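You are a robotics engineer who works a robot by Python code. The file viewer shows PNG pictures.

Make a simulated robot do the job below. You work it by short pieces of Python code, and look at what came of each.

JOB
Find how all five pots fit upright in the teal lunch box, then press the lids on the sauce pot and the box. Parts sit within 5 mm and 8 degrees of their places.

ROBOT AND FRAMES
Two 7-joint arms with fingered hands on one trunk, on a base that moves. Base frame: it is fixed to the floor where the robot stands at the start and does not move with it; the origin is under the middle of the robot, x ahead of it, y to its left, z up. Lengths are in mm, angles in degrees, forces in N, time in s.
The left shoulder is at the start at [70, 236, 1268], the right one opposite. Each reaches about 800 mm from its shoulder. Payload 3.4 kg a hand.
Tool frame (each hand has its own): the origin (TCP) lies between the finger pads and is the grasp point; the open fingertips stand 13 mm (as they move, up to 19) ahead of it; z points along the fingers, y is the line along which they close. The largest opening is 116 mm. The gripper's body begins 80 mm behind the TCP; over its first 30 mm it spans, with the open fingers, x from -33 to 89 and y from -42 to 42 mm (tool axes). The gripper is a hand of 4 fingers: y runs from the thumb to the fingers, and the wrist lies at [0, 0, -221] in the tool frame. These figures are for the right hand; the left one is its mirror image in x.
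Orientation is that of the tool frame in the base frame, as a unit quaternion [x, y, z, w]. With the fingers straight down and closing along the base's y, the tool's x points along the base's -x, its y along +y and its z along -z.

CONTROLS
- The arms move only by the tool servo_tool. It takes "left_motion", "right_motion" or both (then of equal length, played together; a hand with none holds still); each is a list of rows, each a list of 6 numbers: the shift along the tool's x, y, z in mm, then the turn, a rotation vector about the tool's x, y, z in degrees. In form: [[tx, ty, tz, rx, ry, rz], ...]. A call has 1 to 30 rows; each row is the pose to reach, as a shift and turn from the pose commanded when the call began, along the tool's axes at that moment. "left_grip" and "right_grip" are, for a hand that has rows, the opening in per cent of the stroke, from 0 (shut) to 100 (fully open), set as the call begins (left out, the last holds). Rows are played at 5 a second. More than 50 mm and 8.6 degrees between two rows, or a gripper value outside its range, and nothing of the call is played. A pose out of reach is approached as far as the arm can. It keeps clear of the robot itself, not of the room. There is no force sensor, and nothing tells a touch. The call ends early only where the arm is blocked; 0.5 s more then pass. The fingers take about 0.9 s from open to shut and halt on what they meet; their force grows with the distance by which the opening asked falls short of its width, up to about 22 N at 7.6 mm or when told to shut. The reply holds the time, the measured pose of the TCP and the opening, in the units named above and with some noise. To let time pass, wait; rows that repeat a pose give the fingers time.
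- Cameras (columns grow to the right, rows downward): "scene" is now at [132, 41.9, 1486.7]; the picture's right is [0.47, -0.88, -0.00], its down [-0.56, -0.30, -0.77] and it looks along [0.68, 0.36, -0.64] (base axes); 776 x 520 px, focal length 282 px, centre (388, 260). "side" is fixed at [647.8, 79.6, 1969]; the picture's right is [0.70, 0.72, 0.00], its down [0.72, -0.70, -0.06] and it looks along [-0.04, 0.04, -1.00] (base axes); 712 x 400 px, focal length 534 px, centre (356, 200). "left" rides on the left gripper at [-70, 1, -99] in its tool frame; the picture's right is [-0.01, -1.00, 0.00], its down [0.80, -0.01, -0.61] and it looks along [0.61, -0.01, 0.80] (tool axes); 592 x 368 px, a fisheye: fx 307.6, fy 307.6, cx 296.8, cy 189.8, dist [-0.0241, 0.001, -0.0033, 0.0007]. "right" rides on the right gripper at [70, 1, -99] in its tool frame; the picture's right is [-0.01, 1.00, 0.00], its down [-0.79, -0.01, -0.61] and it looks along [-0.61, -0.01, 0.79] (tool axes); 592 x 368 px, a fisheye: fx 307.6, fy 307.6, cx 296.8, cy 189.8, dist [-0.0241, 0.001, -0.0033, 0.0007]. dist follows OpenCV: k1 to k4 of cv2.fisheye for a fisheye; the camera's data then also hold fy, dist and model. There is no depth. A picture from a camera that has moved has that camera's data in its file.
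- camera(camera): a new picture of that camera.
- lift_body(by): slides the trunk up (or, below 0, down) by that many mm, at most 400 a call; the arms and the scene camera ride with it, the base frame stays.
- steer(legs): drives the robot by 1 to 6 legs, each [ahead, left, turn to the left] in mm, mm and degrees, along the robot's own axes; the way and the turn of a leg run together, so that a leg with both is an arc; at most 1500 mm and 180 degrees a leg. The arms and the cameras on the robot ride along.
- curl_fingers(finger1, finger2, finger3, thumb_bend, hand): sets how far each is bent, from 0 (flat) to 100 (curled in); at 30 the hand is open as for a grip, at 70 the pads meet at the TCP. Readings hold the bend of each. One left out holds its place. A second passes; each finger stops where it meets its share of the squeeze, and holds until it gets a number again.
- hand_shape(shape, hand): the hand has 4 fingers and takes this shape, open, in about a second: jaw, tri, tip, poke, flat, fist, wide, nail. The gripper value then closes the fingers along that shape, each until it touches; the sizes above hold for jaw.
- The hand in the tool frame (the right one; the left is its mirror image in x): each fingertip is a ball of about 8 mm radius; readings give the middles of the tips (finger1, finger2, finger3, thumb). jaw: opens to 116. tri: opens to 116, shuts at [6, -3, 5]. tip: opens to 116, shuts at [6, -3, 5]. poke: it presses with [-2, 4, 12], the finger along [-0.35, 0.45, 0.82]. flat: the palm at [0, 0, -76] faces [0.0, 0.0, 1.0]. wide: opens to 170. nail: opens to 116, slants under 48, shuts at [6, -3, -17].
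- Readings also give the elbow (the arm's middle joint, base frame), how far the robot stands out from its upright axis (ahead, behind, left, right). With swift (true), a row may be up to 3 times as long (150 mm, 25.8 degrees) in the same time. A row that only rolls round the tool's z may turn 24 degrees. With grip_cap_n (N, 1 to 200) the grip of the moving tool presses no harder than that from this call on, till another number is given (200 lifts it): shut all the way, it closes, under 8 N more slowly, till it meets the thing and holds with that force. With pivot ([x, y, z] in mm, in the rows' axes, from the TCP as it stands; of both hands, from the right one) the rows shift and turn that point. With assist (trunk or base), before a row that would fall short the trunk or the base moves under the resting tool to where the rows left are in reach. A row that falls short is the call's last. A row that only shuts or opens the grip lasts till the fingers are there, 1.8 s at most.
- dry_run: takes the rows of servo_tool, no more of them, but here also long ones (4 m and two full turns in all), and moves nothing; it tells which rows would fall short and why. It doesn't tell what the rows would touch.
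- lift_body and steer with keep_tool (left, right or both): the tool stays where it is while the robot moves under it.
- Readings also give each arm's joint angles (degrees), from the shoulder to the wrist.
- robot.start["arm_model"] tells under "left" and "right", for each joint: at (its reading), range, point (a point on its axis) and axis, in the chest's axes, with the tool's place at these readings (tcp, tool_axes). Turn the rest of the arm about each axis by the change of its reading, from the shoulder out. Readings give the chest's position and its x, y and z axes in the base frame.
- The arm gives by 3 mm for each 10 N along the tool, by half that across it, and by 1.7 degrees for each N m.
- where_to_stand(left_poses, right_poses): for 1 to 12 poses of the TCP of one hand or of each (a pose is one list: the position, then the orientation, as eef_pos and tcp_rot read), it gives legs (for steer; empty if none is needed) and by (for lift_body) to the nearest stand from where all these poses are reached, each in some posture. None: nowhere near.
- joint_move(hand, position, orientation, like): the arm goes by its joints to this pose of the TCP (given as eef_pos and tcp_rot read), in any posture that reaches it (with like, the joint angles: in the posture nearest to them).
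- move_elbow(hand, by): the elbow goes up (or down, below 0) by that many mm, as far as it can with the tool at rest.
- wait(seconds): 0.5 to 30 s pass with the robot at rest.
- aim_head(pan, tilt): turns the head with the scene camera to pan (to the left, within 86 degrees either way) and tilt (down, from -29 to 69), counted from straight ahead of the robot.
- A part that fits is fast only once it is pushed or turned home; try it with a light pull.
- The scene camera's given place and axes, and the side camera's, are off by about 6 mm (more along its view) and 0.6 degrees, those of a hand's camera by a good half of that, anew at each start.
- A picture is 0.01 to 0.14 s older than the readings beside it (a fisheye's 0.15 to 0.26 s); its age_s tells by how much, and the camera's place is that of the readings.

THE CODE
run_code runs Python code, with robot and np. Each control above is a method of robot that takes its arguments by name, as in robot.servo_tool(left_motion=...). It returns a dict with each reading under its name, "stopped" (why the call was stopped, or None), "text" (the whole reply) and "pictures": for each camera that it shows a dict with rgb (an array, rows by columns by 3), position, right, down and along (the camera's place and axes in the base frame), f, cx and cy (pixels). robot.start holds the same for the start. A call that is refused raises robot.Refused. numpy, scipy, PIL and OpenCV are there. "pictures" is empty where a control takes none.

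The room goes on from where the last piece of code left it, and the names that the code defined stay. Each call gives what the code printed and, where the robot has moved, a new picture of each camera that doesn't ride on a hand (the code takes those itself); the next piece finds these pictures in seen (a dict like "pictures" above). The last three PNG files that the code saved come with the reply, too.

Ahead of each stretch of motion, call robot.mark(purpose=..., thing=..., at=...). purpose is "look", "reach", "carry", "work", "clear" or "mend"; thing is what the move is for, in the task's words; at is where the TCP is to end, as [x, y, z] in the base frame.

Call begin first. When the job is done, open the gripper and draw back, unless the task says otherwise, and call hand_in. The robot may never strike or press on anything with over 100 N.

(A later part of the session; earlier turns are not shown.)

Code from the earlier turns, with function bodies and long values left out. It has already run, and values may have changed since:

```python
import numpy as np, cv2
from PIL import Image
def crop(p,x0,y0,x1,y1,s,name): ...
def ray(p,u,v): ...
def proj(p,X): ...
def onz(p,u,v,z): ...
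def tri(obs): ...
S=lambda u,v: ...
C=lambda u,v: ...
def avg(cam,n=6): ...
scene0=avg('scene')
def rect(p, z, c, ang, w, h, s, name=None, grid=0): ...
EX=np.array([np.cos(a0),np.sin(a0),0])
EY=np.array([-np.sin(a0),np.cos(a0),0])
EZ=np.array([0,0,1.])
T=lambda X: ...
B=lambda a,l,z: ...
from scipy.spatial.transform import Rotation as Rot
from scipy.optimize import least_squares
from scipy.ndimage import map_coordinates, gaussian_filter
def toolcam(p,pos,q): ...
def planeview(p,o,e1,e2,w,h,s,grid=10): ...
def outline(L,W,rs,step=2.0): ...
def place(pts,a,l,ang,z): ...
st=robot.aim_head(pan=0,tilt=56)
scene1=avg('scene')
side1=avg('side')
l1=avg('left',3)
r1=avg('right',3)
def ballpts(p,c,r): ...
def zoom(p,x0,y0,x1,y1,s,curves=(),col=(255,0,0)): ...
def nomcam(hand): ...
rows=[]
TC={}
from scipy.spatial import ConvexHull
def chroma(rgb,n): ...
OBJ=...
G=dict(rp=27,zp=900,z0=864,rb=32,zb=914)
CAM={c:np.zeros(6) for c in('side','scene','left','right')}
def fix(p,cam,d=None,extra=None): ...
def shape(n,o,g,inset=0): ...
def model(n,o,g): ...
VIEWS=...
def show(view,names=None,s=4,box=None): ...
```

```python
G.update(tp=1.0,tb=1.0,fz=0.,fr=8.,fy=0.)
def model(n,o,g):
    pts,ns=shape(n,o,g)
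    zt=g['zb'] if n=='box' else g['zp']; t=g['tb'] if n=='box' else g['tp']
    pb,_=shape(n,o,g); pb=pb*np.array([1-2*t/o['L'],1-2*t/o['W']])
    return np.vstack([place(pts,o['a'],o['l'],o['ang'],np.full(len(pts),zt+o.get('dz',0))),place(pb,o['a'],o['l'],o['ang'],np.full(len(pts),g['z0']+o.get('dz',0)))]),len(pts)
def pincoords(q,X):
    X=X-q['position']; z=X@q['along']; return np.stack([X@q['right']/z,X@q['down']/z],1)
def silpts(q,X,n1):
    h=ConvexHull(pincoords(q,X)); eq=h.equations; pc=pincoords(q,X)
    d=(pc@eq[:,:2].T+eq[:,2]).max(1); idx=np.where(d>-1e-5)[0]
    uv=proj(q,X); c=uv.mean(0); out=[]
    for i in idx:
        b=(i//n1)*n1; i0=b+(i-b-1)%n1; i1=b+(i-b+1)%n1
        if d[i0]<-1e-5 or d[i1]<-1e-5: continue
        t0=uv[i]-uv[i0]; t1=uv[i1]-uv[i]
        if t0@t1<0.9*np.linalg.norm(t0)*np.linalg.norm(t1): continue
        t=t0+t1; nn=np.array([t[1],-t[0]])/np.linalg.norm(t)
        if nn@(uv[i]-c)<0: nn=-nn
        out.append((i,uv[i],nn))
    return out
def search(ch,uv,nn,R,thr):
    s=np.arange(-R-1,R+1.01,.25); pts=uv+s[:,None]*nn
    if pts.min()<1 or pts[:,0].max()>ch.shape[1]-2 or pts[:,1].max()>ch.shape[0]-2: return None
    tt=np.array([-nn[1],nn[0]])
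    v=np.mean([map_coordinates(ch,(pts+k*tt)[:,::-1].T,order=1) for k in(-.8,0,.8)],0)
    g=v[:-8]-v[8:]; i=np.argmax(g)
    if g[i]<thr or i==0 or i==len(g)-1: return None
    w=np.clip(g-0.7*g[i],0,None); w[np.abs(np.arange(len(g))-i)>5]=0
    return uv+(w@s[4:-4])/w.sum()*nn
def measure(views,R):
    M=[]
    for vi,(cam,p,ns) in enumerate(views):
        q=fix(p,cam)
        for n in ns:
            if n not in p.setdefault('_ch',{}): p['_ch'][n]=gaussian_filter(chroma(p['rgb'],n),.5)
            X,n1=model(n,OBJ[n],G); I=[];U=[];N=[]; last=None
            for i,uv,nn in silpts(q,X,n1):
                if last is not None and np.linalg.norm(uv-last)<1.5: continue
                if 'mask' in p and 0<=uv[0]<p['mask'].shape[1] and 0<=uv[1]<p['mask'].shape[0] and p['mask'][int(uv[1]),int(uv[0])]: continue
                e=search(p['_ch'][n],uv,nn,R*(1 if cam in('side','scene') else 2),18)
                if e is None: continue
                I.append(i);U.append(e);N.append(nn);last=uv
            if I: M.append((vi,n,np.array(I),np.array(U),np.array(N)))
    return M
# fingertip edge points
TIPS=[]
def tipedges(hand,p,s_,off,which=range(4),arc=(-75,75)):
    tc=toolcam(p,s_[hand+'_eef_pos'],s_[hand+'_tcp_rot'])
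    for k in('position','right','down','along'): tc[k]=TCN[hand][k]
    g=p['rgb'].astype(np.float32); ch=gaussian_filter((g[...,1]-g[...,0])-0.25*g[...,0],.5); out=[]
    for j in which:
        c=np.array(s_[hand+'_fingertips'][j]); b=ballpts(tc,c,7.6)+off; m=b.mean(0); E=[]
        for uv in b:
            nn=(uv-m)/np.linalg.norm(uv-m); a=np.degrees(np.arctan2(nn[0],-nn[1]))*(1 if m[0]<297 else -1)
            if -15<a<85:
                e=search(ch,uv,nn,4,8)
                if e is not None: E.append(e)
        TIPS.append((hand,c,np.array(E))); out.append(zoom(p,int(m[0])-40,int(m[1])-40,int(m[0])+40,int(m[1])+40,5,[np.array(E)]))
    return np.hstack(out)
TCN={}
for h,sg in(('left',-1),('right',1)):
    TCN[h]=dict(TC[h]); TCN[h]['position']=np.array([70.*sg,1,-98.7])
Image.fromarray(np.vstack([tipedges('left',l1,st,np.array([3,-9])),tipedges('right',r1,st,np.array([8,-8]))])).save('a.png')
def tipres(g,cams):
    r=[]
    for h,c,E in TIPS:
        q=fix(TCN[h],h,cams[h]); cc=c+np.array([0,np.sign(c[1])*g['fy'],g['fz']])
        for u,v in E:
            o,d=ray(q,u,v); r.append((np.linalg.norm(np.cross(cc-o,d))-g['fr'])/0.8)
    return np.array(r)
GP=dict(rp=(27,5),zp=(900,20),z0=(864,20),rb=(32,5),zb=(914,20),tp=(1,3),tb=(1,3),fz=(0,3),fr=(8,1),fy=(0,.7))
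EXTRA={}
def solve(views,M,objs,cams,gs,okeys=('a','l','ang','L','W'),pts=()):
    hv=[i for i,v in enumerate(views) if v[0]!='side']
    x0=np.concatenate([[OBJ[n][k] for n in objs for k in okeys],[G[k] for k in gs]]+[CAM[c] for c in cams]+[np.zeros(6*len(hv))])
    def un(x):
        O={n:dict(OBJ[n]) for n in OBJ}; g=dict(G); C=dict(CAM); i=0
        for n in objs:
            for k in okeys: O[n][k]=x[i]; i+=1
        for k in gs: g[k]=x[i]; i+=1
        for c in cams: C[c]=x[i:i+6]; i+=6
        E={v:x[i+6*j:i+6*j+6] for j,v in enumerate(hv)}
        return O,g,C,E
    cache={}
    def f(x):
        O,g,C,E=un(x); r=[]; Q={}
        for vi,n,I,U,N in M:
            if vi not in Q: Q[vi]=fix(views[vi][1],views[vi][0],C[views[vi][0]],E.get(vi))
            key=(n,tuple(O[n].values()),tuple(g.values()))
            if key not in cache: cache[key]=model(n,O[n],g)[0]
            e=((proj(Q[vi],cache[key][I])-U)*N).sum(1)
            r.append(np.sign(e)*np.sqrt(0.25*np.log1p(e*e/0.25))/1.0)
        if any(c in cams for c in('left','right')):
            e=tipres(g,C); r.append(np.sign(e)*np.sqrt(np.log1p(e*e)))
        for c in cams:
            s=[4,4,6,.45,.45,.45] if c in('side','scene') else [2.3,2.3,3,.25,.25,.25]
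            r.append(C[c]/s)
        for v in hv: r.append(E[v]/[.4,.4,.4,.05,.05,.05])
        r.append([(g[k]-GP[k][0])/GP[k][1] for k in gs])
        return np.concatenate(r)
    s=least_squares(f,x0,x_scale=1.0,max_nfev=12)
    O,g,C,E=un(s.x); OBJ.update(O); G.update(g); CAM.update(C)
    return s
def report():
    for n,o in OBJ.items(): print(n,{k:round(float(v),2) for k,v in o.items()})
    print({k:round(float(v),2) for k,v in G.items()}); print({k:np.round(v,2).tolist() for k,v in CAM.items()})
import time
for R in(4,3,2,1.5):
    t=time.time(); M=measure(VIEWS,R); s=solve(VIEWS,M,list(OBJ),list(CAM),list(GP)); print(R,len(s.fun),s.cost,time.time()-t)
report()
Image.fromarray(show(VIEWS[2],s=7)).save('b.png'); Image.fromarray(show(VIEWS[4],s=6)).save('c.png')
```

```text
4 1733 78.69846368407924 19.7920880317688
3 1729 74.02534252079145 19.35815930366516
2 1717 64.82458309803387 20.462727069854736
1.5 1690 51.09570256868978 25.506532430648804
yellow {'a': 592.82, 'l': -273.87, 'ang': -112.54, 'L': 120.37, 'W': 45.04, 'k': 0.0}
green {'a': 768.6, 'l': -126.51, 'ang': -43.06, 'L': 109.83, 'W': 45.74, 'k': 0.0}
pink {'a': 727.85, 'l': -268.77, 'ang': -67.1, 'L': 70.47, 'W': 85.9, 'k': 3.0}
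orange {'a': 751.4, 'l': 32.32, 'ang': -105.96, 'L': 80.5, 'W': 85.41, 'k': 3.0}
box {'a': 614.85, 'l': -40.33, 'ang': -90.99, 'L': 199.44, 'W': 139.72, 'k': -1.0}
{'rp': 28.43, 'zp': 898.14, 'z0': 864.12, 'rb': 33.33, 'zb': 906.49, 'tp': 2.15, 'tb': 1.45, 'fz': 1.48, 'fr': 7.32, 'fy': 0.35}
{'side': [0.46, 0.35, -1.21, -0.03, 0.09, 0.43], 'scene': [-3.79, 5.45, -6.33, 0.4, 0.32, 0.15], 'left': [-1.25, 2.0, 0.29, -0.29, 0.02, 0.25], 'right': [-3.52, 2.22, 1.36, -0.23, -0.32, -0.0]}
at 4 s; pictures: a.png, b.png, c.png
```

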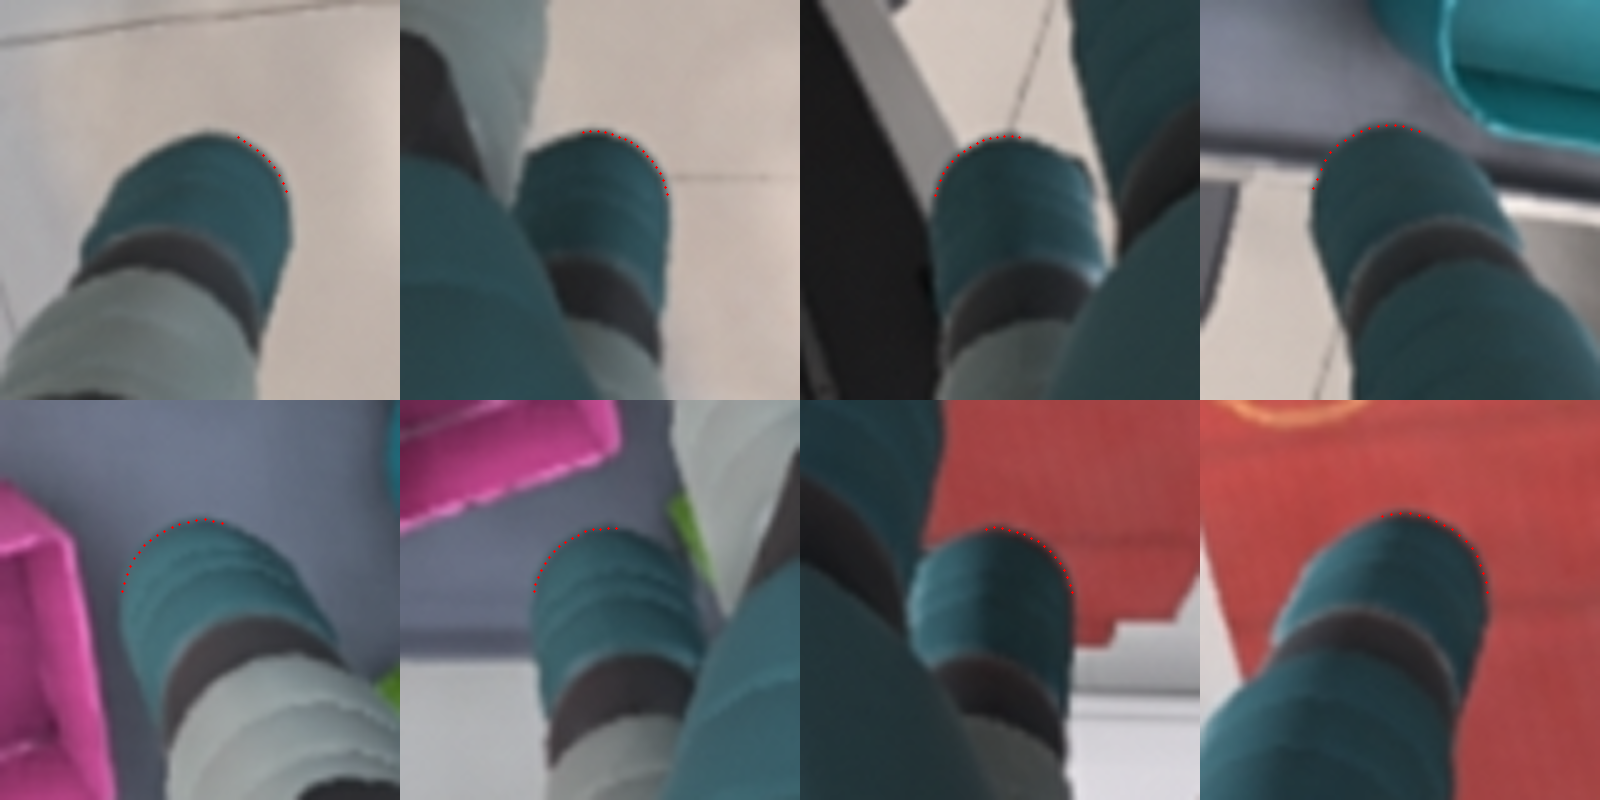

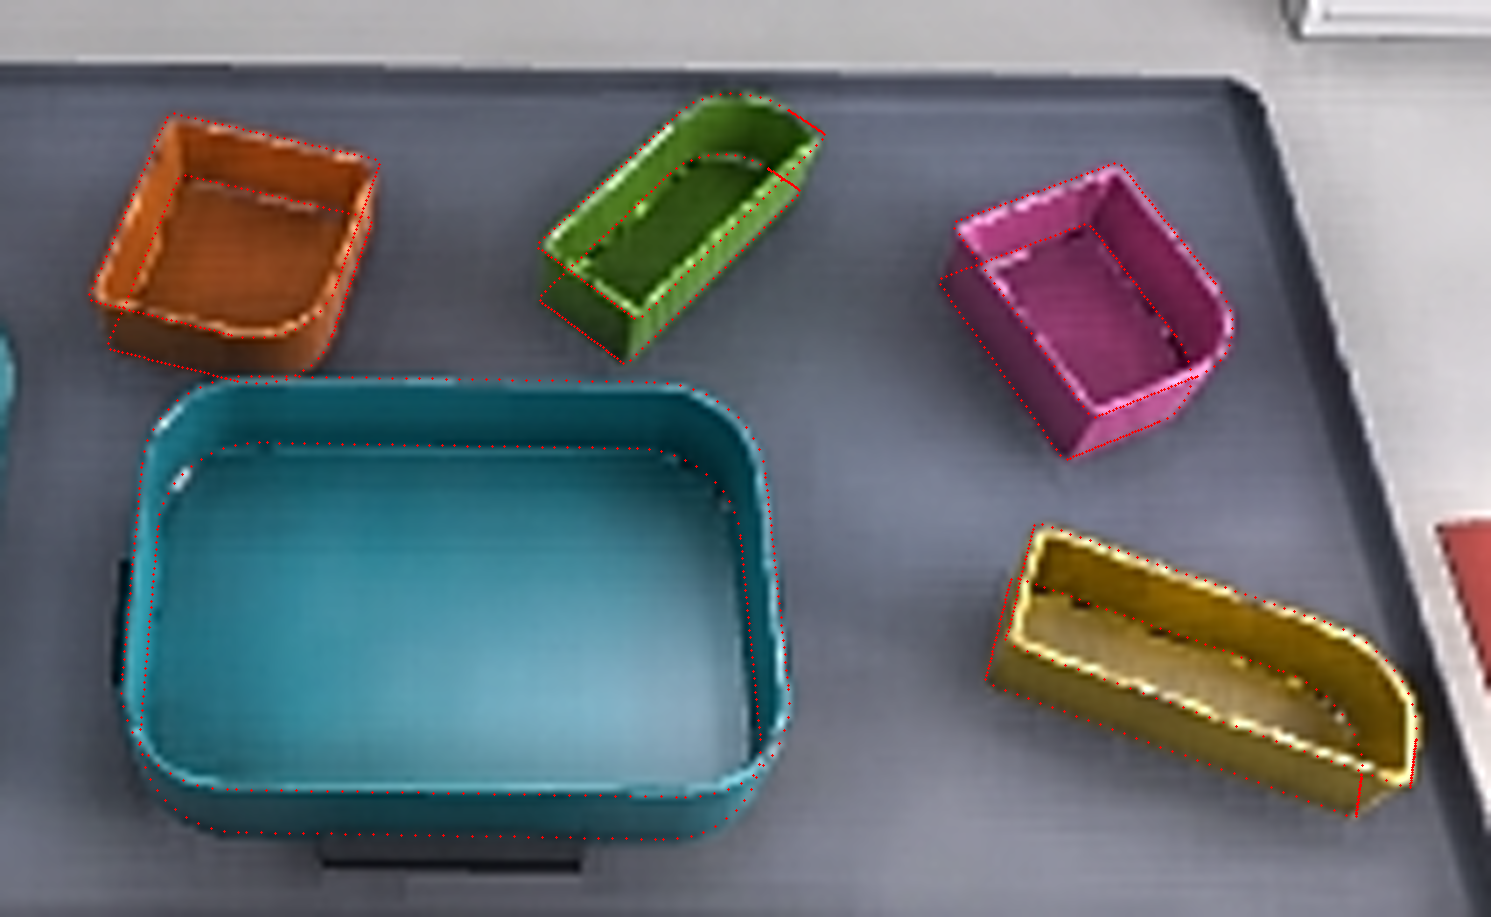

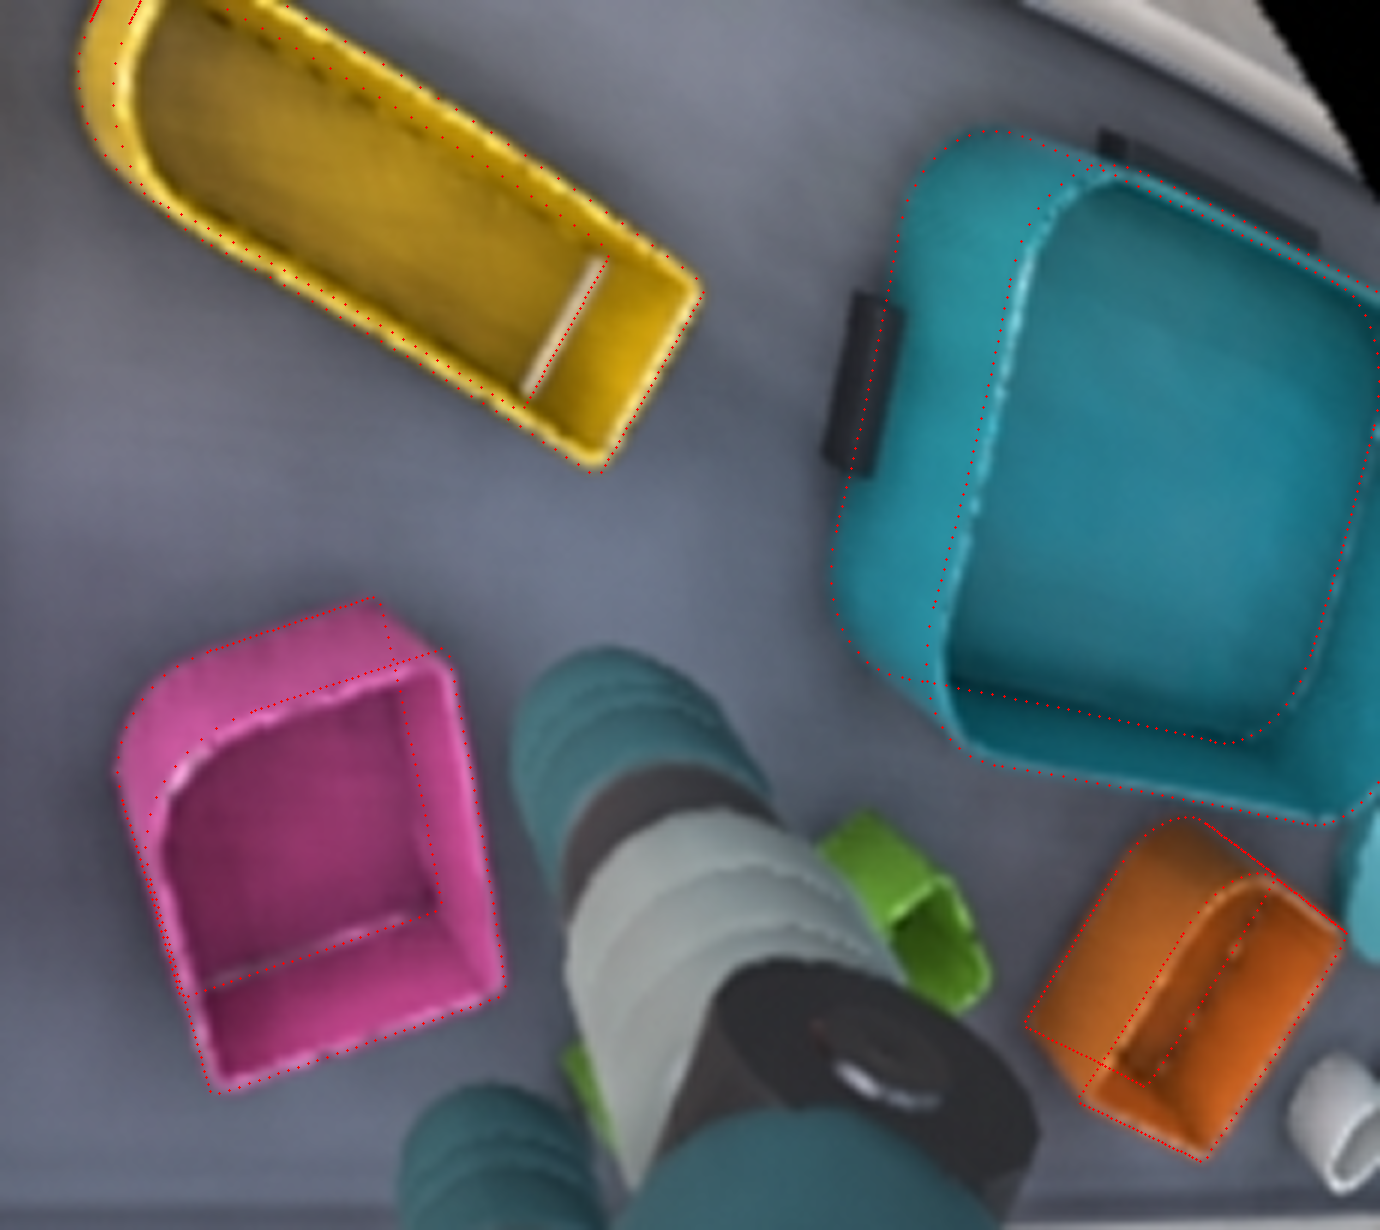

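```python
from scipy.interpolate import PchipInterpolator
RT=np.stack([EX,EY,EZ],1)
def ori(phi,rx=0,ry=0):
    y=np.array([np.cos(np.radians(phi)),np.sin(np.radians(phi)),0]); z=np.array([0,0,-1.]); x=np.cross(y,z)
    return RT@np.stack([x,y,z],1)@Rot.from_rotvec(np.radians([rx,ry,0])).as_matrix()
def pose(hand,s_=None):
    s_=s_ or st
    R=Rot.from_quat(s_[hand+'_tcp_rot']).as_matrix(); Rt=RT.T@R
    phi=np.degrees(np.arctan2(Rt[1,1]-Rt[0,0],Rt[0,1]+Rt[1,0]))
    phi=PHI[hand]+(phi-PHI[hand]+180)%360-180
    rv=np.degrees(Rot.from_matrix(ori(phi).T@R).as_rotvec())
    return np.array([*T(np.array(s_[hand+'_eef_pos'])),phi,rv[0],rv[1]])
PHI=dict(left=90.,right=90.)
def rows_for(hand,wps,v=35,w=8,n=None,start=None,ease=True):
    p0=pose(hand) if start is None else np.array(start,float)
    W=np.array([p0]+[list(p)+[0]*(6-len(p)) for p in wps],float)
    d=np.diff(W,axis=0); c=np.maximum(np.linalg.norm(d[:,:3],axis=1)/v,np.linalg.norm(d[:,3:],axis=1)/w)+1e-3
    s=np.r_[0,np.cumsum(c)]; f=PchipInterpolator(s,W,axis=0)
    ss=np.linspace(0,s[-1],400); D=np.diff(f(ss),axis=0)
    cc=np.r_[0,np.cumsum(np.maximum(np.linalg.norm(D[:,:3],axis=1)/v,np.linalg.norm(D[:,3:],axis=1)/w)+1e-9)]
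    if n is None: n=int(np.ceil(cc[-1]))+(2 if ease and cc[-1]>2 else 0)
    n=max(n,1); sp=np.ones(n)
    if ease and n>=5: sp[[0,-1]]=.35; sp[[1,-2]]=.75
    u=np.cumsum(sp)/sp.sum()*cc[-1]; Pp=f(np.interp(u,cc,ss))
    R0=ori(*p0[3:]); rows=[]; 
    for p in Pp:
        rows.append([*(R0.T@(B(*p[:3])-B(*p0[:3]))),*np.degrees(Rot.from_matrix(R0.T@ori(*p[3:])).as_rotvec())])
    return np.round(rows,3).tolist(),Pp
def brief(hand):
    print(hand,'pose',np.round(pose(hand),2).tolist(),'gap',st[hand+'_finger_gap'],'joints',st[hand+'_joint angles'],'stopped',st['stopped'],'t',st['t'])
def go(hand,wps,grip=None,v=35,w=8,n=None,ease=True,hold=0,**kw):
    global st
    rows,Pp=rows_for(hand,wps,v,w,n,ease=ease); rows+= [rows[-1]]*hold
    a={hand+'_motion':rows}
    if grip is not None: a[hand+'_grip']=float(np.clip(grip/116*100,0,100))
    st=robot.servo_tool(**a,**kw); PHI[hand]=Pp[-1][3]; brief(hand)
    return st
def grip(hand,mm,n=1,**kw):
    global st
    st=robot.servo_tool(**{hand+'_motion':[[0]*6]*n,hand+'_grip':float(np.clip(mm/116*100,0,100))},**kw); brief(hand); print(st[hand+'_fingertips'],st[hand+'_bend'])
def loc(o,x,y):
    c,s=np.cos(np.radians(o['ang'])),np.sin(np.radians(o['ang'])); return np.array([o['a']+c*x-s*y,o['l']+s*x+c*y])
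o=OBJ['yellow']; g=loc(o,0,-o['W']/2+2); print(g)
rows,Pp=rows_for('right',[[*g,955,o['ang']+270]]); print(Pp)
print(robot.dry_run(right_motion=rows)['text'])
rows,Pp=rows_for('right',[[*g,955,157.5],[*g,891,157.5],[*g,960,157.5],[590,-5,960,-1],[590,-5,893,-1],[590,-5,960,-1],[750,-140,960,47],[750,-140,891,47]],v=100,w=30); 
print(robot.dry_run(right_motion=rows)['text'])
for i in range(3):
    r=robot.camera(camera='right'); print(r.keys(),r['pictures']['right']['position'].tolist(),r['pictures']['right']['right'].tolist())
```

```text
[ 573.9 -266. ]
[[ 620.2 -401.6 1102.6   92.7    0.1    0.1]
 [ 616.3 -390.1 1090.1   98.2    0.1    0.1]
 [ 611.1 -374.8 1073.4  105.5    0.1    0.1]
 [ 605.8 -359.5 1056.7  112.8    0.1    0.1]
 [ 600.6 -344.2 1040.   120.2    0.1    0.1]
 [ 595.4 -328.8 1023.4  127.5    0.     0.1]
 [ 590.1 -313.5 1006.7  134.8    0.     0. ]
 [ 584.9 -298.2  990.   142.1    0.     0. ]
 [ 579.6 -282.9  973.3  149.4    0.     0. ]
 [ 575.7 -271.4  960.8  154.9    0.     0. ]
 [ 573.9 -266.   955.   157.5    0.     0. ]]
every row is in reach
right fingertips at the last pose, as now bent (base frame): [[560.0, -84.0, 950.0], [563.0, -46.0, 950.0], [694.0, -55.0, 950.0], [692.0, -93.0, 950.0]]
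right hand would fall short: row 9, 10, 11, 12, 13, 14, 15, 16 (row 9: joint 1, 2 at its end (1 is at the shoulder); short by 47.0 mm and 28.0 degrees; another posture of the arm reaches the last pose; with assist the robot looks for a place from which the rows are in reach)
right fingertips at the last pose, as now bent (base frame): [[764.0, 174.0, 886.0], [799.0, 159.0, 886.0], [744.0, 39.0, 886.0], [709.0, 54.0, 886.0]]
dict_keys(['stopped', 'text', 'taken', 'pictures']) [653.1, -208.6, 1206.8] [-0.3121, 0.9501, -0.0005]
dict_keys(['stopped', 'text', 'taken', 'pictures']) [653.1, -208.6, 1206.8] [-0.3121, 0.9501, -0.0005]
dict_keys(['stopped', 'text', 'taken', 'pictures']) [653.1, -208.6, 1206.8] [-0.3121, 0.9501, -0.0005]
at 4 s; pictures: scene, side
```

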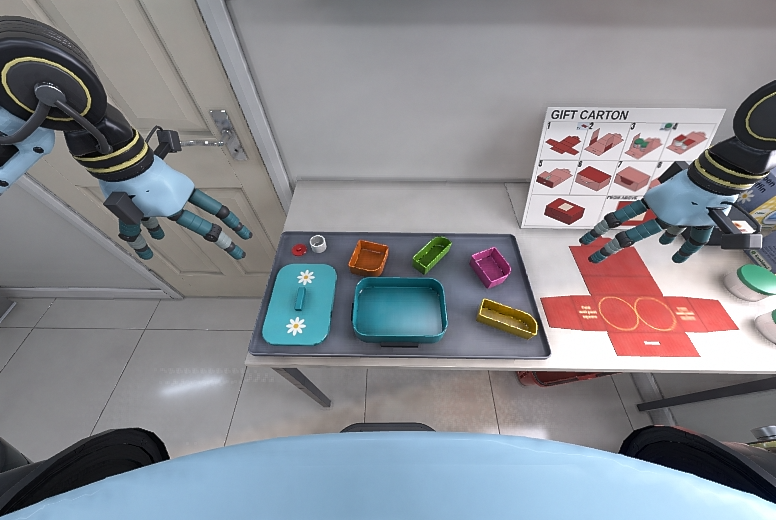

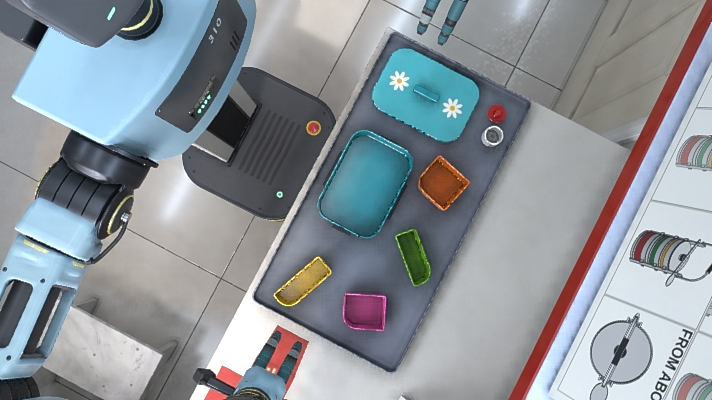

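```python
AM=robot.start['arm_model']
def fk(hand,q):
    m=AM[hand]; R=np.eye(3); t=np.zeros(3); el=None
    for i in range(7):
        ax=np.array(m['axis'][i]); ax/=np.linalg.norm(ax); p=np.array(m['point'][i]); Ri=Rot.from_rotvec(ax*np.radians(q[i]-m['at'][i])).as_matrix()
        if i==3: el=R@p+t
        t=R@(p-Ri@p)+t; R=R@Ri
    C=np.array(st['chest axes']).T; c=np.array(st['chest position'])
    return C@(R@np.array(m['tcp'])+t)+c, C@R@np.array(m['tool_axes']).T, C@el+c
def ik(hand,p,q0,ez=None):
    rg=np.array(AM[hand]['range']); X=B(*p[:3]); Rw=ori(*p[3:])
    def f(q):
        x,R,e=fk(hand,q); r=[*(x-X),*(np.degrees(Rot.from_matrix(R.T@Rw).as_rotvec())*3)]
        r.append(0 if ez is None else (e[2]-ez)*.2)
        return np.r_[r,(q-np.array(q0))*.002]
    s=least_squares(f,np.clip(q0,rg[:,0]+1,rg[:,1]-1),bounds=(rg[:,0],rg[:,1]),max_nfev=60)
    return s.x,np.linalg.norm(s.fun[:6]),T(fk(hand,s.x)[2])
print(fk('right',st['right_joint angles'])[0],fk('left',st['left_joint angles'])[0])
for p in([574,-266,955,157.5],[590,-5,960,-1],[590,-5,893,-1],[750,-140,891,47],[728,-269,891,23]):
    for ez in(1120,1180,1230,1280):
        print(p,ez,*ik('right',p,[40,65,-40,110,80,-90,-60],ez))
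for by in (1,):
    print(robot.where_to_stand(right_poses=[[*B(*p[:3]),*Rot.from_matrix(ori(p[3])).as_quat()] for p in([574,-266,955,157.5],[590,-5,960,-1],[590,-5,893,-1],[750,-140,891,47])])['text'])
```

```text
[ 717.  -187.6 1108.6] [ 486.8  449.6 1139.8]
[574, -266, 955, 157.5] 1120 [  12.8   57.4  -25.8  131.8   59.2 -103.5 -108.1] 0.00017140778733953064 [ 360.9 -476.6 1120. ]
[574, -266, 955, 157.5] 1180 [  32.6   69.2  -48.6  131.8   67.7  -91.4 -102.1] 7.969006923765981e-05 [ 380.  -501.1 1180. ]
[574, -266, 955, 157.5] 1230 [ 66.6  74.  -85.  131.8  73.5 -81.4 -98.5] 0.00011828163250701004 [ 396.4 -508.  1230. ]
[574, -266, 955, 157.5] 1280 [ 104.1   70.9 -124.7  131.8   78.9  -71.1  -95.9] 0.0002760293195582162 [ 413.5 -503.6 1280. ]
[590, -5, 960, -1] 1120 [  55.1   15.   -73.2  106.7   58.8 -104.5   83.7] 0.0002803231144961216 [ 527.6 -297.  1120. ]
[590, -5, 960, -1] 1180 [ 70.6  17.6 -87.5 106.7  71.3 -92.   89.5] 0.0003026713949278658 [ 554.9 -307.8 1180. ]
[590, -5, 960, -1] 1230 [ 82.7  16.9 -98.7 106.7  80.1 -81.7  92.1] 0.00031748947585020127 [ 567.6 -305.1 1230. ]
[590, -5, 960, -1] 1280 [  94.4   14.1 -109.5  106.7   88.9  -71.2   93.2] 0.0003320563046042011 [ 572.2 -292.9 1280. ]
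[590, -5, 893, -1] 1120 [ 56.1  16.5 -84.1 101.2  57.4 -91.9  83.5] 0.0003033205507949323 [ 526.4 -303.1 1120. ]
[590, -5, 893, -1] 1180 [ 72.   16.  -99.8 101.1  69.8 -79.4  89.7] 0.0003350666665678513 [ 556.3 -300.8 1180. ]
[590, -5, 893, -1] 1230 [  84.1   12.6 -111.9  101.1   79.3  -68.6   92.8] 0.0003618890014028466 [ 570.6 -286.4 1230. ]
[590, -5, 893, -1] 1280 [  95.7    6.7 -123.2  101.1   89.5  -57.    94.1] 0.00039501007516413387 [ 575.  -260.5 1280. ]
[750, -140, 891, 47] 1120 [ 52.5  22.9 -61.8  76.4  54.3 -91.7  -2.6] 0.00015054421624373964 [ 516.5 -335.9 1120. ]
[750, -140, 891, 47] 1180 [ 69.6  27.1 -88.1  76.4  73.9 -78.6   3.7] 0.00015921625813556406 [ 541.3 -351.8 1180. ]
[750, -140, 891, 47] 1230 [  83.6   25.2 -109.3   76.4   89.3  -67.3    5.5] 0.00018530071366914053 [ 556.9 -344.5 1230. ]
[750, -140, 891, 47] 1280 [  96.5   18.3 -130.5   76.4  107.7  -54.9    3.4] 0.0002752528311742364 [ 567.4 -317.6 1280. ]
[728, -269, 891, 23] 1120 [ 42.7  41.8 -51.   88.   56.7 -91.5  10.9] 0.00014371950754140726 [ 462.4 -418.5 1120. ]
[728, -269, 891, 23] 1180 [ 62.8  48.3 -80.1  88.   72.3 -78.8  17. ] 0.0001749346487417746 [ 483.5 -438.2 1180. ]
[728, -269, 891, 23] 1230 [  81.3   47.7 -105.8   88.    84.5  -67.7   19.3] 0.00018994006415416846 [ 501.9 -436.3 1230. ]
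[728, -269, 891, 23] 1280 [  97.8   41.4 -130.    88.    98.5  -55.7   19. ] 0.00020177882438129953 [ 520.8 -417.1 1280. ]
legs: []
by: -100.0
at 4 s; pictures: scene, side
```

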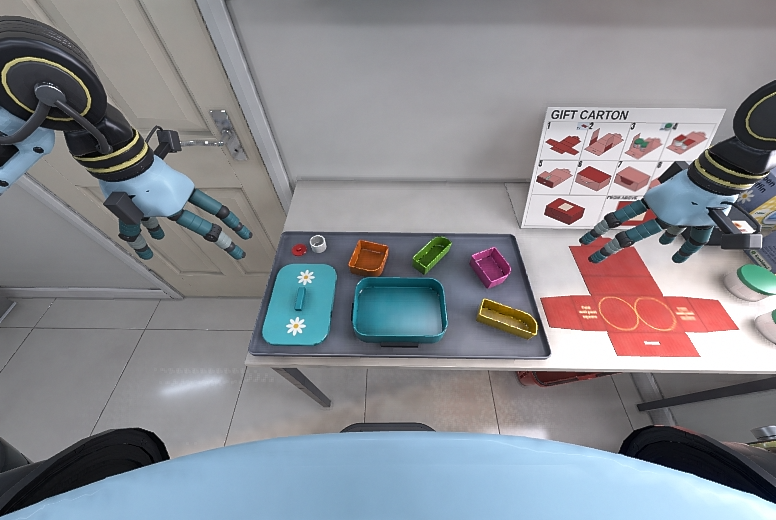

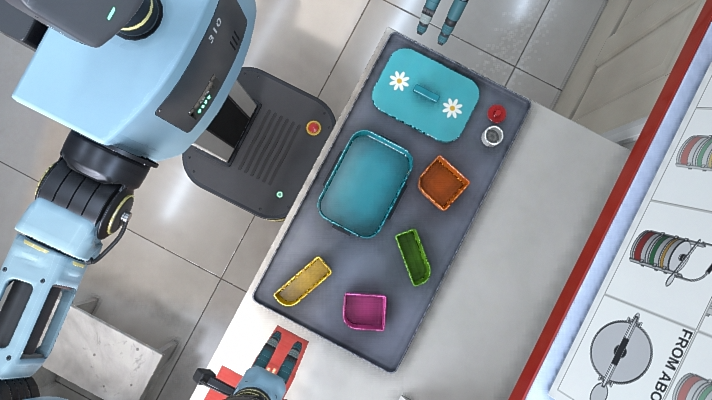

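```python
o=OBJ['yellow']; g=loc(o,0,-o['W']/2+2); ph=o['ang']+270
q1,e,_=ik('right',[*g,1015,ph],[32.6,69.2,-48.6,131.8,67.7,-91.4,-102.1],1200); print(q1,e)
q0=np.array(st['right_joint angles'])
path=np.array([T(fk('right',q0+(q1-q0)*t)[0]) for t in np.linspace(0,1,8)]); print(path)
assert path[:,2].min()>990 and e<.1
robot.mark(purpose='reach',thing='yellow pot',at=B(*g,891).tolist())
st=robot.joint_move(hand='right',position=B(*g,1015).tolist(),orientation=Rot.from_matrix(ori(ph)).as_quat().tolist(),like=q1.tolist())
PHI['right']=ph; brief('right')
def snap(hand,n=3):
    p=avg(hand,n); p['st']={k:v for k,v in st.items() if k!='pictures'}; return p
r2=snap('right')
go('right',[[*g,945,ph]],grip=24,v=25)
print(st['right_fingertips'])
r3=snap('right')
def big(ps,names,name='a.png',s=2):
    Image.fromarray(np.vstack([zoom(p,0,0,592,368,s,[proj(fix(p,h),model(n,OBJ[n],G)[0]) for n in names]) for h,p in ps])).save(name)
big([('right',r2),('right',r3)],list(OBJ))
```

```text
[  41.3   70.9  -45.7  134.9   77.9  -98.  -100.1] 3.183781289535081e-05
[[ 619.7 -406.5 1108.6]
 [ 606.5 -404.1 1087.6]
 [ 596.2 -393.2 1067.6]
 [ 588.9 -375.2 1049.9]
 [ 583.9 -351.7 1035.4]
 [ 580.3 -324.4 1024.8]
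 [ 577.3 -295.3 1018.1]
 [ 573.9 -266.  1015. ]]
right pose [573.57, -266.15, 1014.3, 157.51, -0.16, 0.17] gap 115.9 joints [40.1, 70.8, -44.8, 135.3, 77.4, -98.3, -99.9] stopped None t 6.3
right pose [573.73, -265.36, 947.5, 157.51, 0.08, 0.08] gap 26.0 joints [32.7, 69.6, -51.0, 131.8, 66.2, -89.5, -101.6] stopped None t 7.9
[[19.0, 22.8, 4.9], [-19.7, 23.1, 4.8], [-19.2, -23.3, 4.8], [18.7, -20.1, 4.7]]
at 8 s; pictures: scene, side, a.png
```

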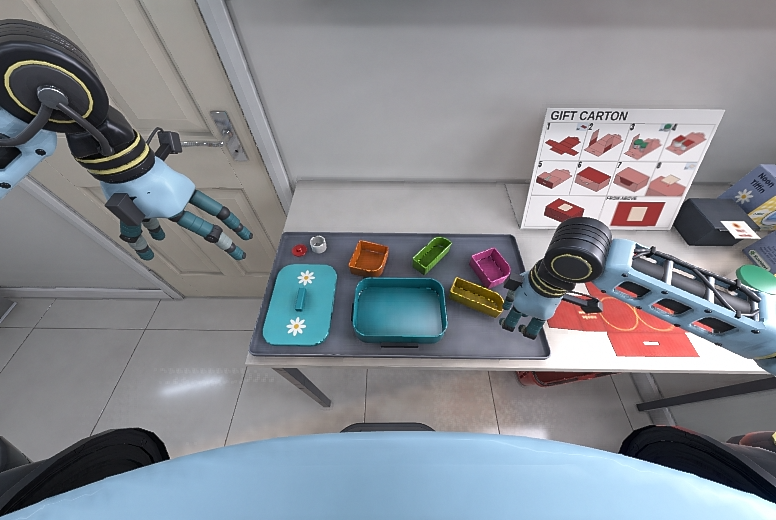

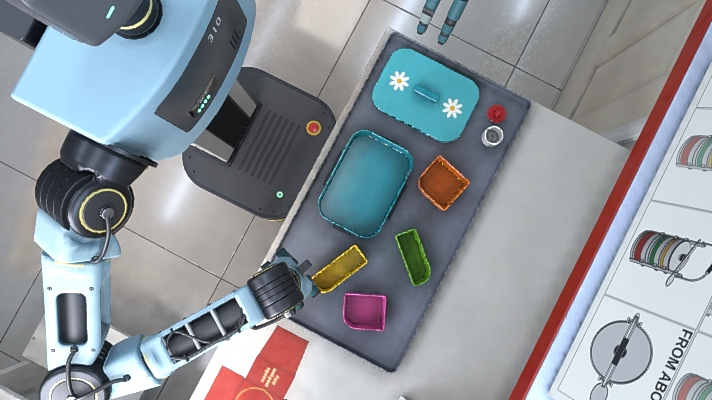

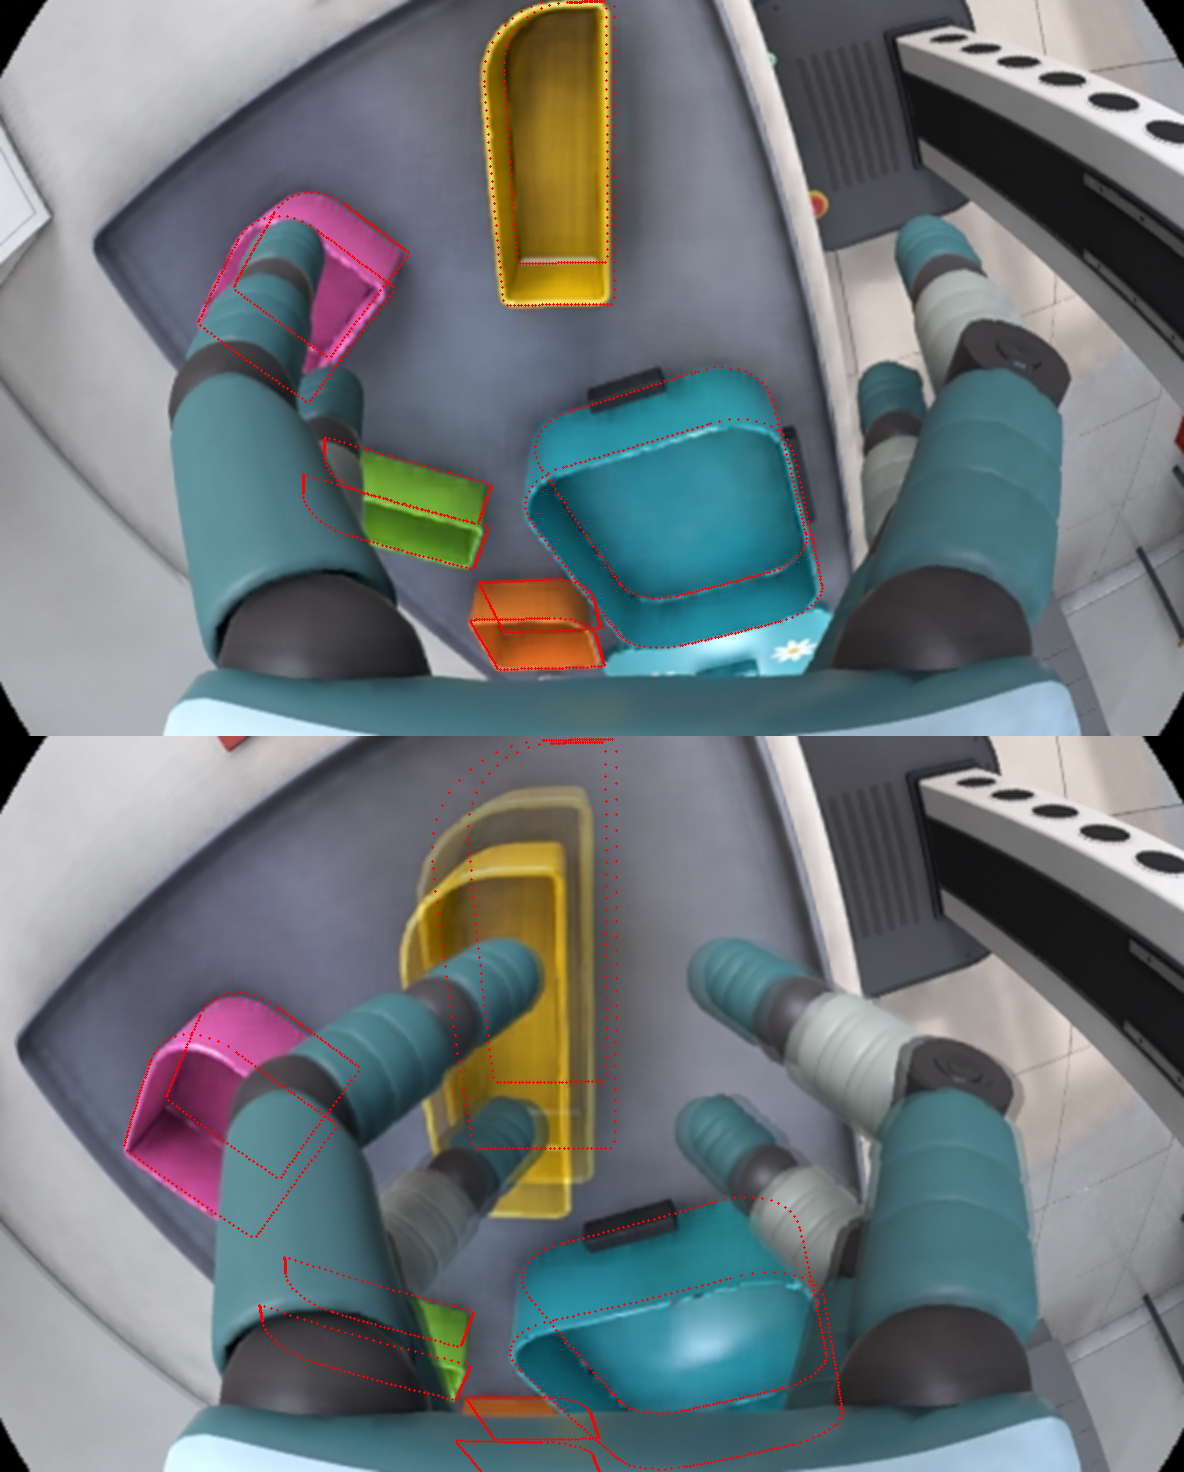

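```python
a=robot.camera(camera='right'); print(a['text']); a=a['pictures']['right']
st=robot.wait(seconds=0.5); brief('right'); print(st['right_fingertips'])
r4=snap('right'); side2=avg('side'); scene2=avg('scene')
print('diff',np.abs(a['rgb'].astype(int)-r4['rgb']).mean())
big([('right',r4)],list(OBJ))
rect(fix(side2,'side'),898,(650,170),18.6,680,360,2.4,'b.png')
print(r4['position'],r3['position'])
```

```text
taken
right pose [573.73, -265.36, 947.6, 157.51, 0.08, 0.08] gap 23.8 joints [32.7, 69.6, -51.0, 131.8, 66.2, -89.5, -101.6] stopped None t 8.7
[[19.2, 21.0, 5.0], [-18.7, 20.3, 4.6], [-19.7, -19.3, 5.0], [19.4, -20.6, 4.9]]
diff 7.995821398844496
[ 622.3 -137.1 1045. ] [ 622.3 -137.  1044.9]
at 9 s; pictures: scene, side, a.png, b.png
```

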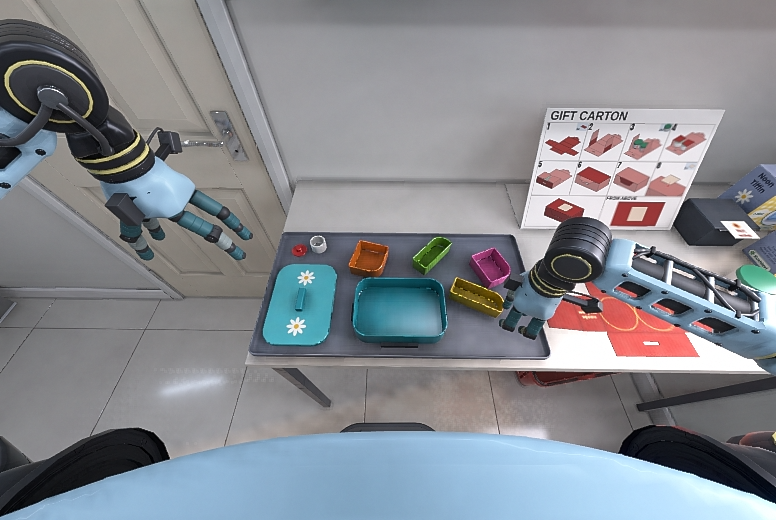

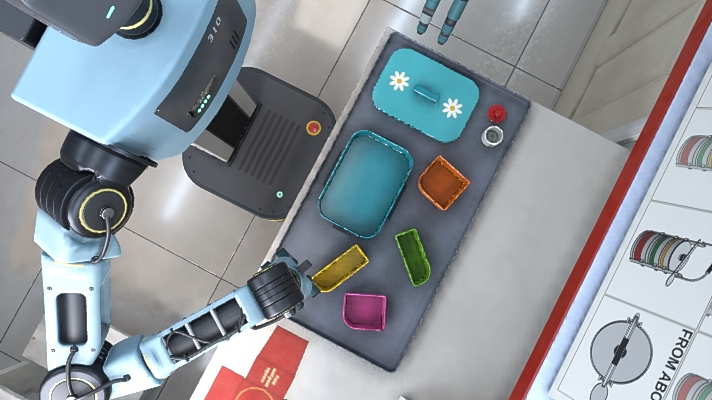

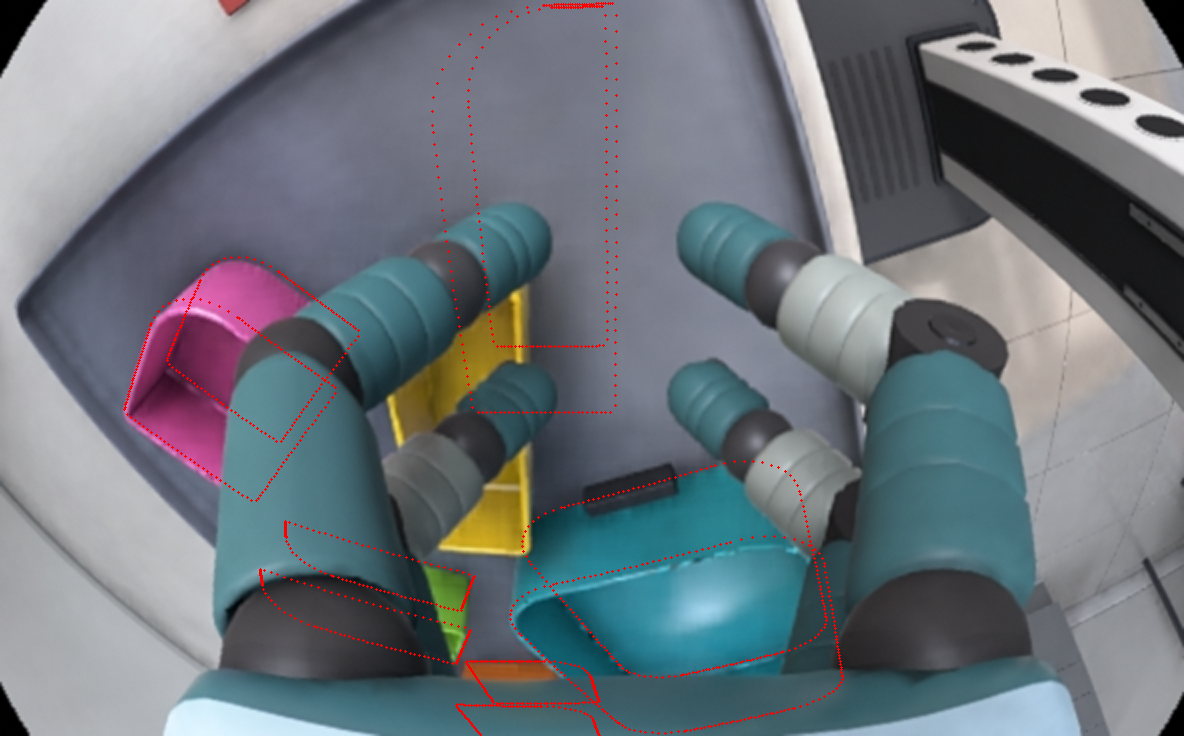

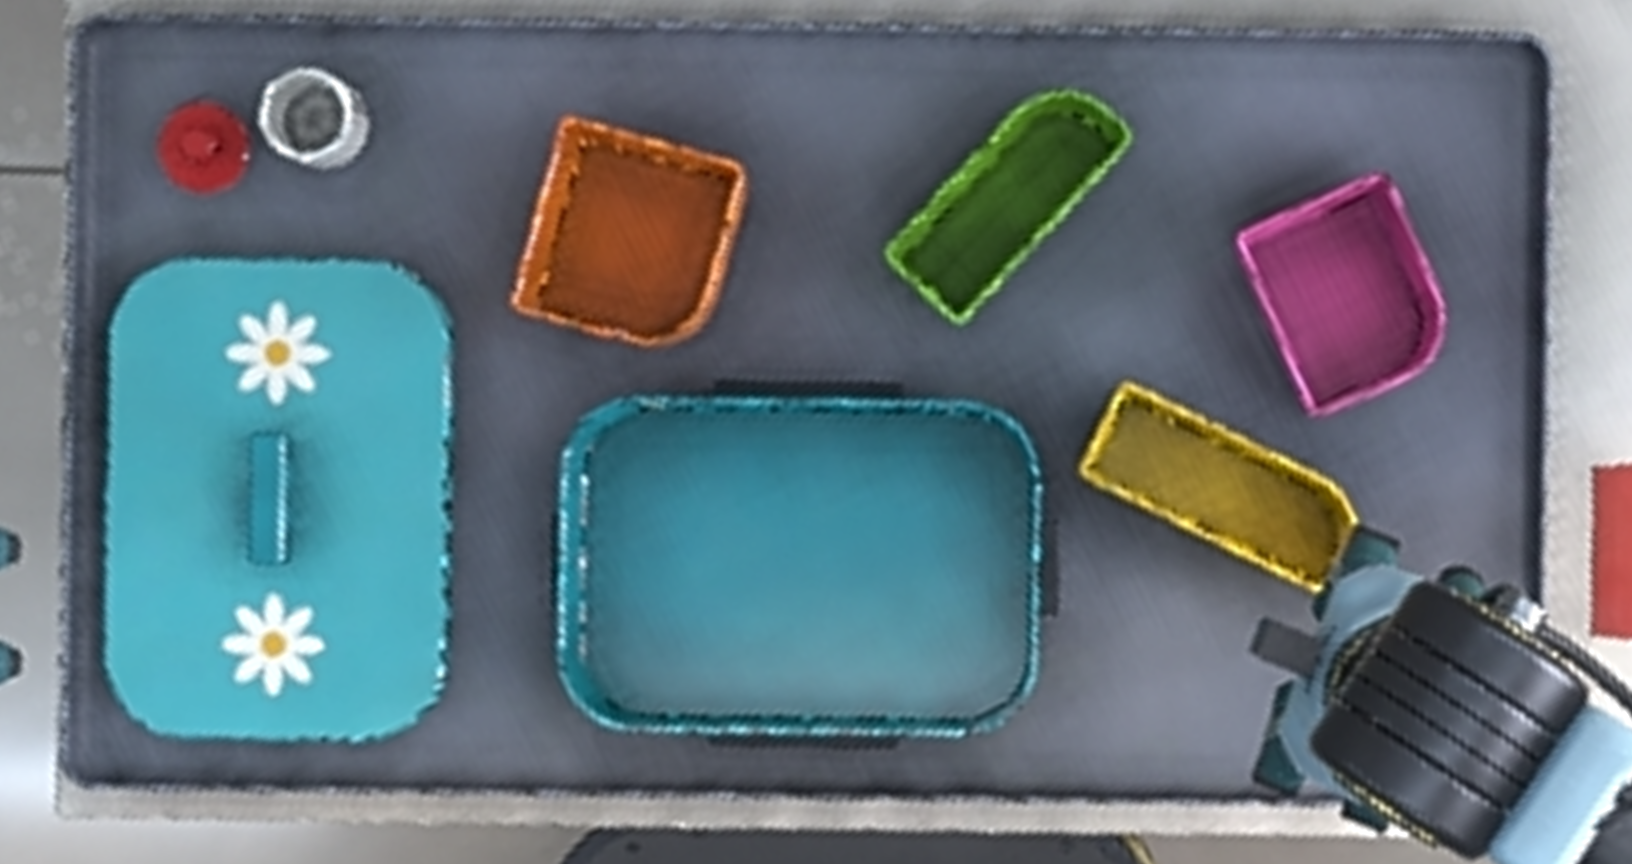

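```python
tcv=dict(fix(TCN['right'],'right')); tcv['rgb']=r4['rgb']
tco=dict(tcv); tco['rgb']=r1['rgb']
Image.fromarray(np.vstack([planeview(tcv,(19,0,-30),(0,1,0),(0,0,1),180,120,6),planeview(tco,(19,0,-30),(0,1,0),(0,0,1),180,120,6)])).save('a.png')
def handmask(p,hand,s_=None,extra=0):
    s_=s_ or p['st']; q=fix(TCN[hand],hand); m=np.zeros((368,592),np.uint8)
    for c in s_[hand+'_fingertips']:
        c=np.array(c); sg=np.sign(c[1]) if abs(c[1])>1 else 1
        ky=45+(abs(c[1])-20)*12/46
        pts=[c,np.array([c[0],sg*ky,-32]),np.array([np.sign(c[0])*19,sg*28,-77])]
        for i,(r0_,r1_) in enumerate([(9.5,14),(14,14)]):
            for t in np.linspace(0,1,12):
                cv2.fillPoly(m,[ballpts(q,pts[i]*(1-t)+pts[i+1]*t,r0_*(1-t)+r1_*t+extra).round().astype(np.int32)],1)
    m[330:]=1
    p['mask']=m>0
handmask(r2,'right'); handmask(r4,'right'); handmask(r1,'right',robot.start); handmask(l1,'left',robot.start)
V2=VIEWS+[('right',r2,['yellow','pink','green','box'])]
for R in(2,1.2):
    M=measure(V2,R); s=solve(V2,M,list(OBJ),list(CAM),list(GP)); print(len(s.fun),s.cost)
report(); Y0=dict(OBJ['yellow'])
Image.fromarray(show(V2[-1],['yellow'],s=8)).save('b.png')
m=r4['rgb'].copy(); m[r4['mask']]//=2; Image.fromarray(m).save('c.png')
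```

```text
2009 71.63461744684965
1967 49.728218217847534
yellow {'a': 593.82, 'l': -273.71, 'ang': -112.6, 'L': 119.79, 'W': 44.55, 'k': 0.0}
green {'a': 769.77, 'l': -126.59, 'ang': -43.17, 'L': 108.87, 'W': 45.28, 'k': 0.0}
pink {'a': 728.7, 'l': -268.69, 'ang': -67.03, 'L': 69.75, 'W': 85.36, 'k': 3.0}
orange {'a': 752.35, 'l': 32.28, 'ang': -105.96, 'L': 79.95, 'W': 85.16, 'k': 3.0}
box {'a': 615.84, 'l': -40.53, 'ang': -90.95, 'L': 199.23, 'W': 139.55, 'k': -1.0}
{'rp': 28.25, 'zp': 899.3, 'z0': 865.27, 'rb': 33.53, 'zb': 907.47, 'tp': 1.75, 'tb': 1.02, 'fz': 1.38, 'fr': 7.29, 'fy': 0.23}
{'side': [0.28, 0.94, -0.32, -0.03, 0.15, 0.43], 'scene': [-3.07, 4.82, -6.18, 0.45, 0.29, 0.16], 'left': [-1.54, 2.26, 0.31, -0.2, 0.14, 0.24], 'right': [-3.73, 2.03, 1.61, -0.35, -0.22, 0.04]}
at 9 s; pictures: a.png, b.png, c.png
```

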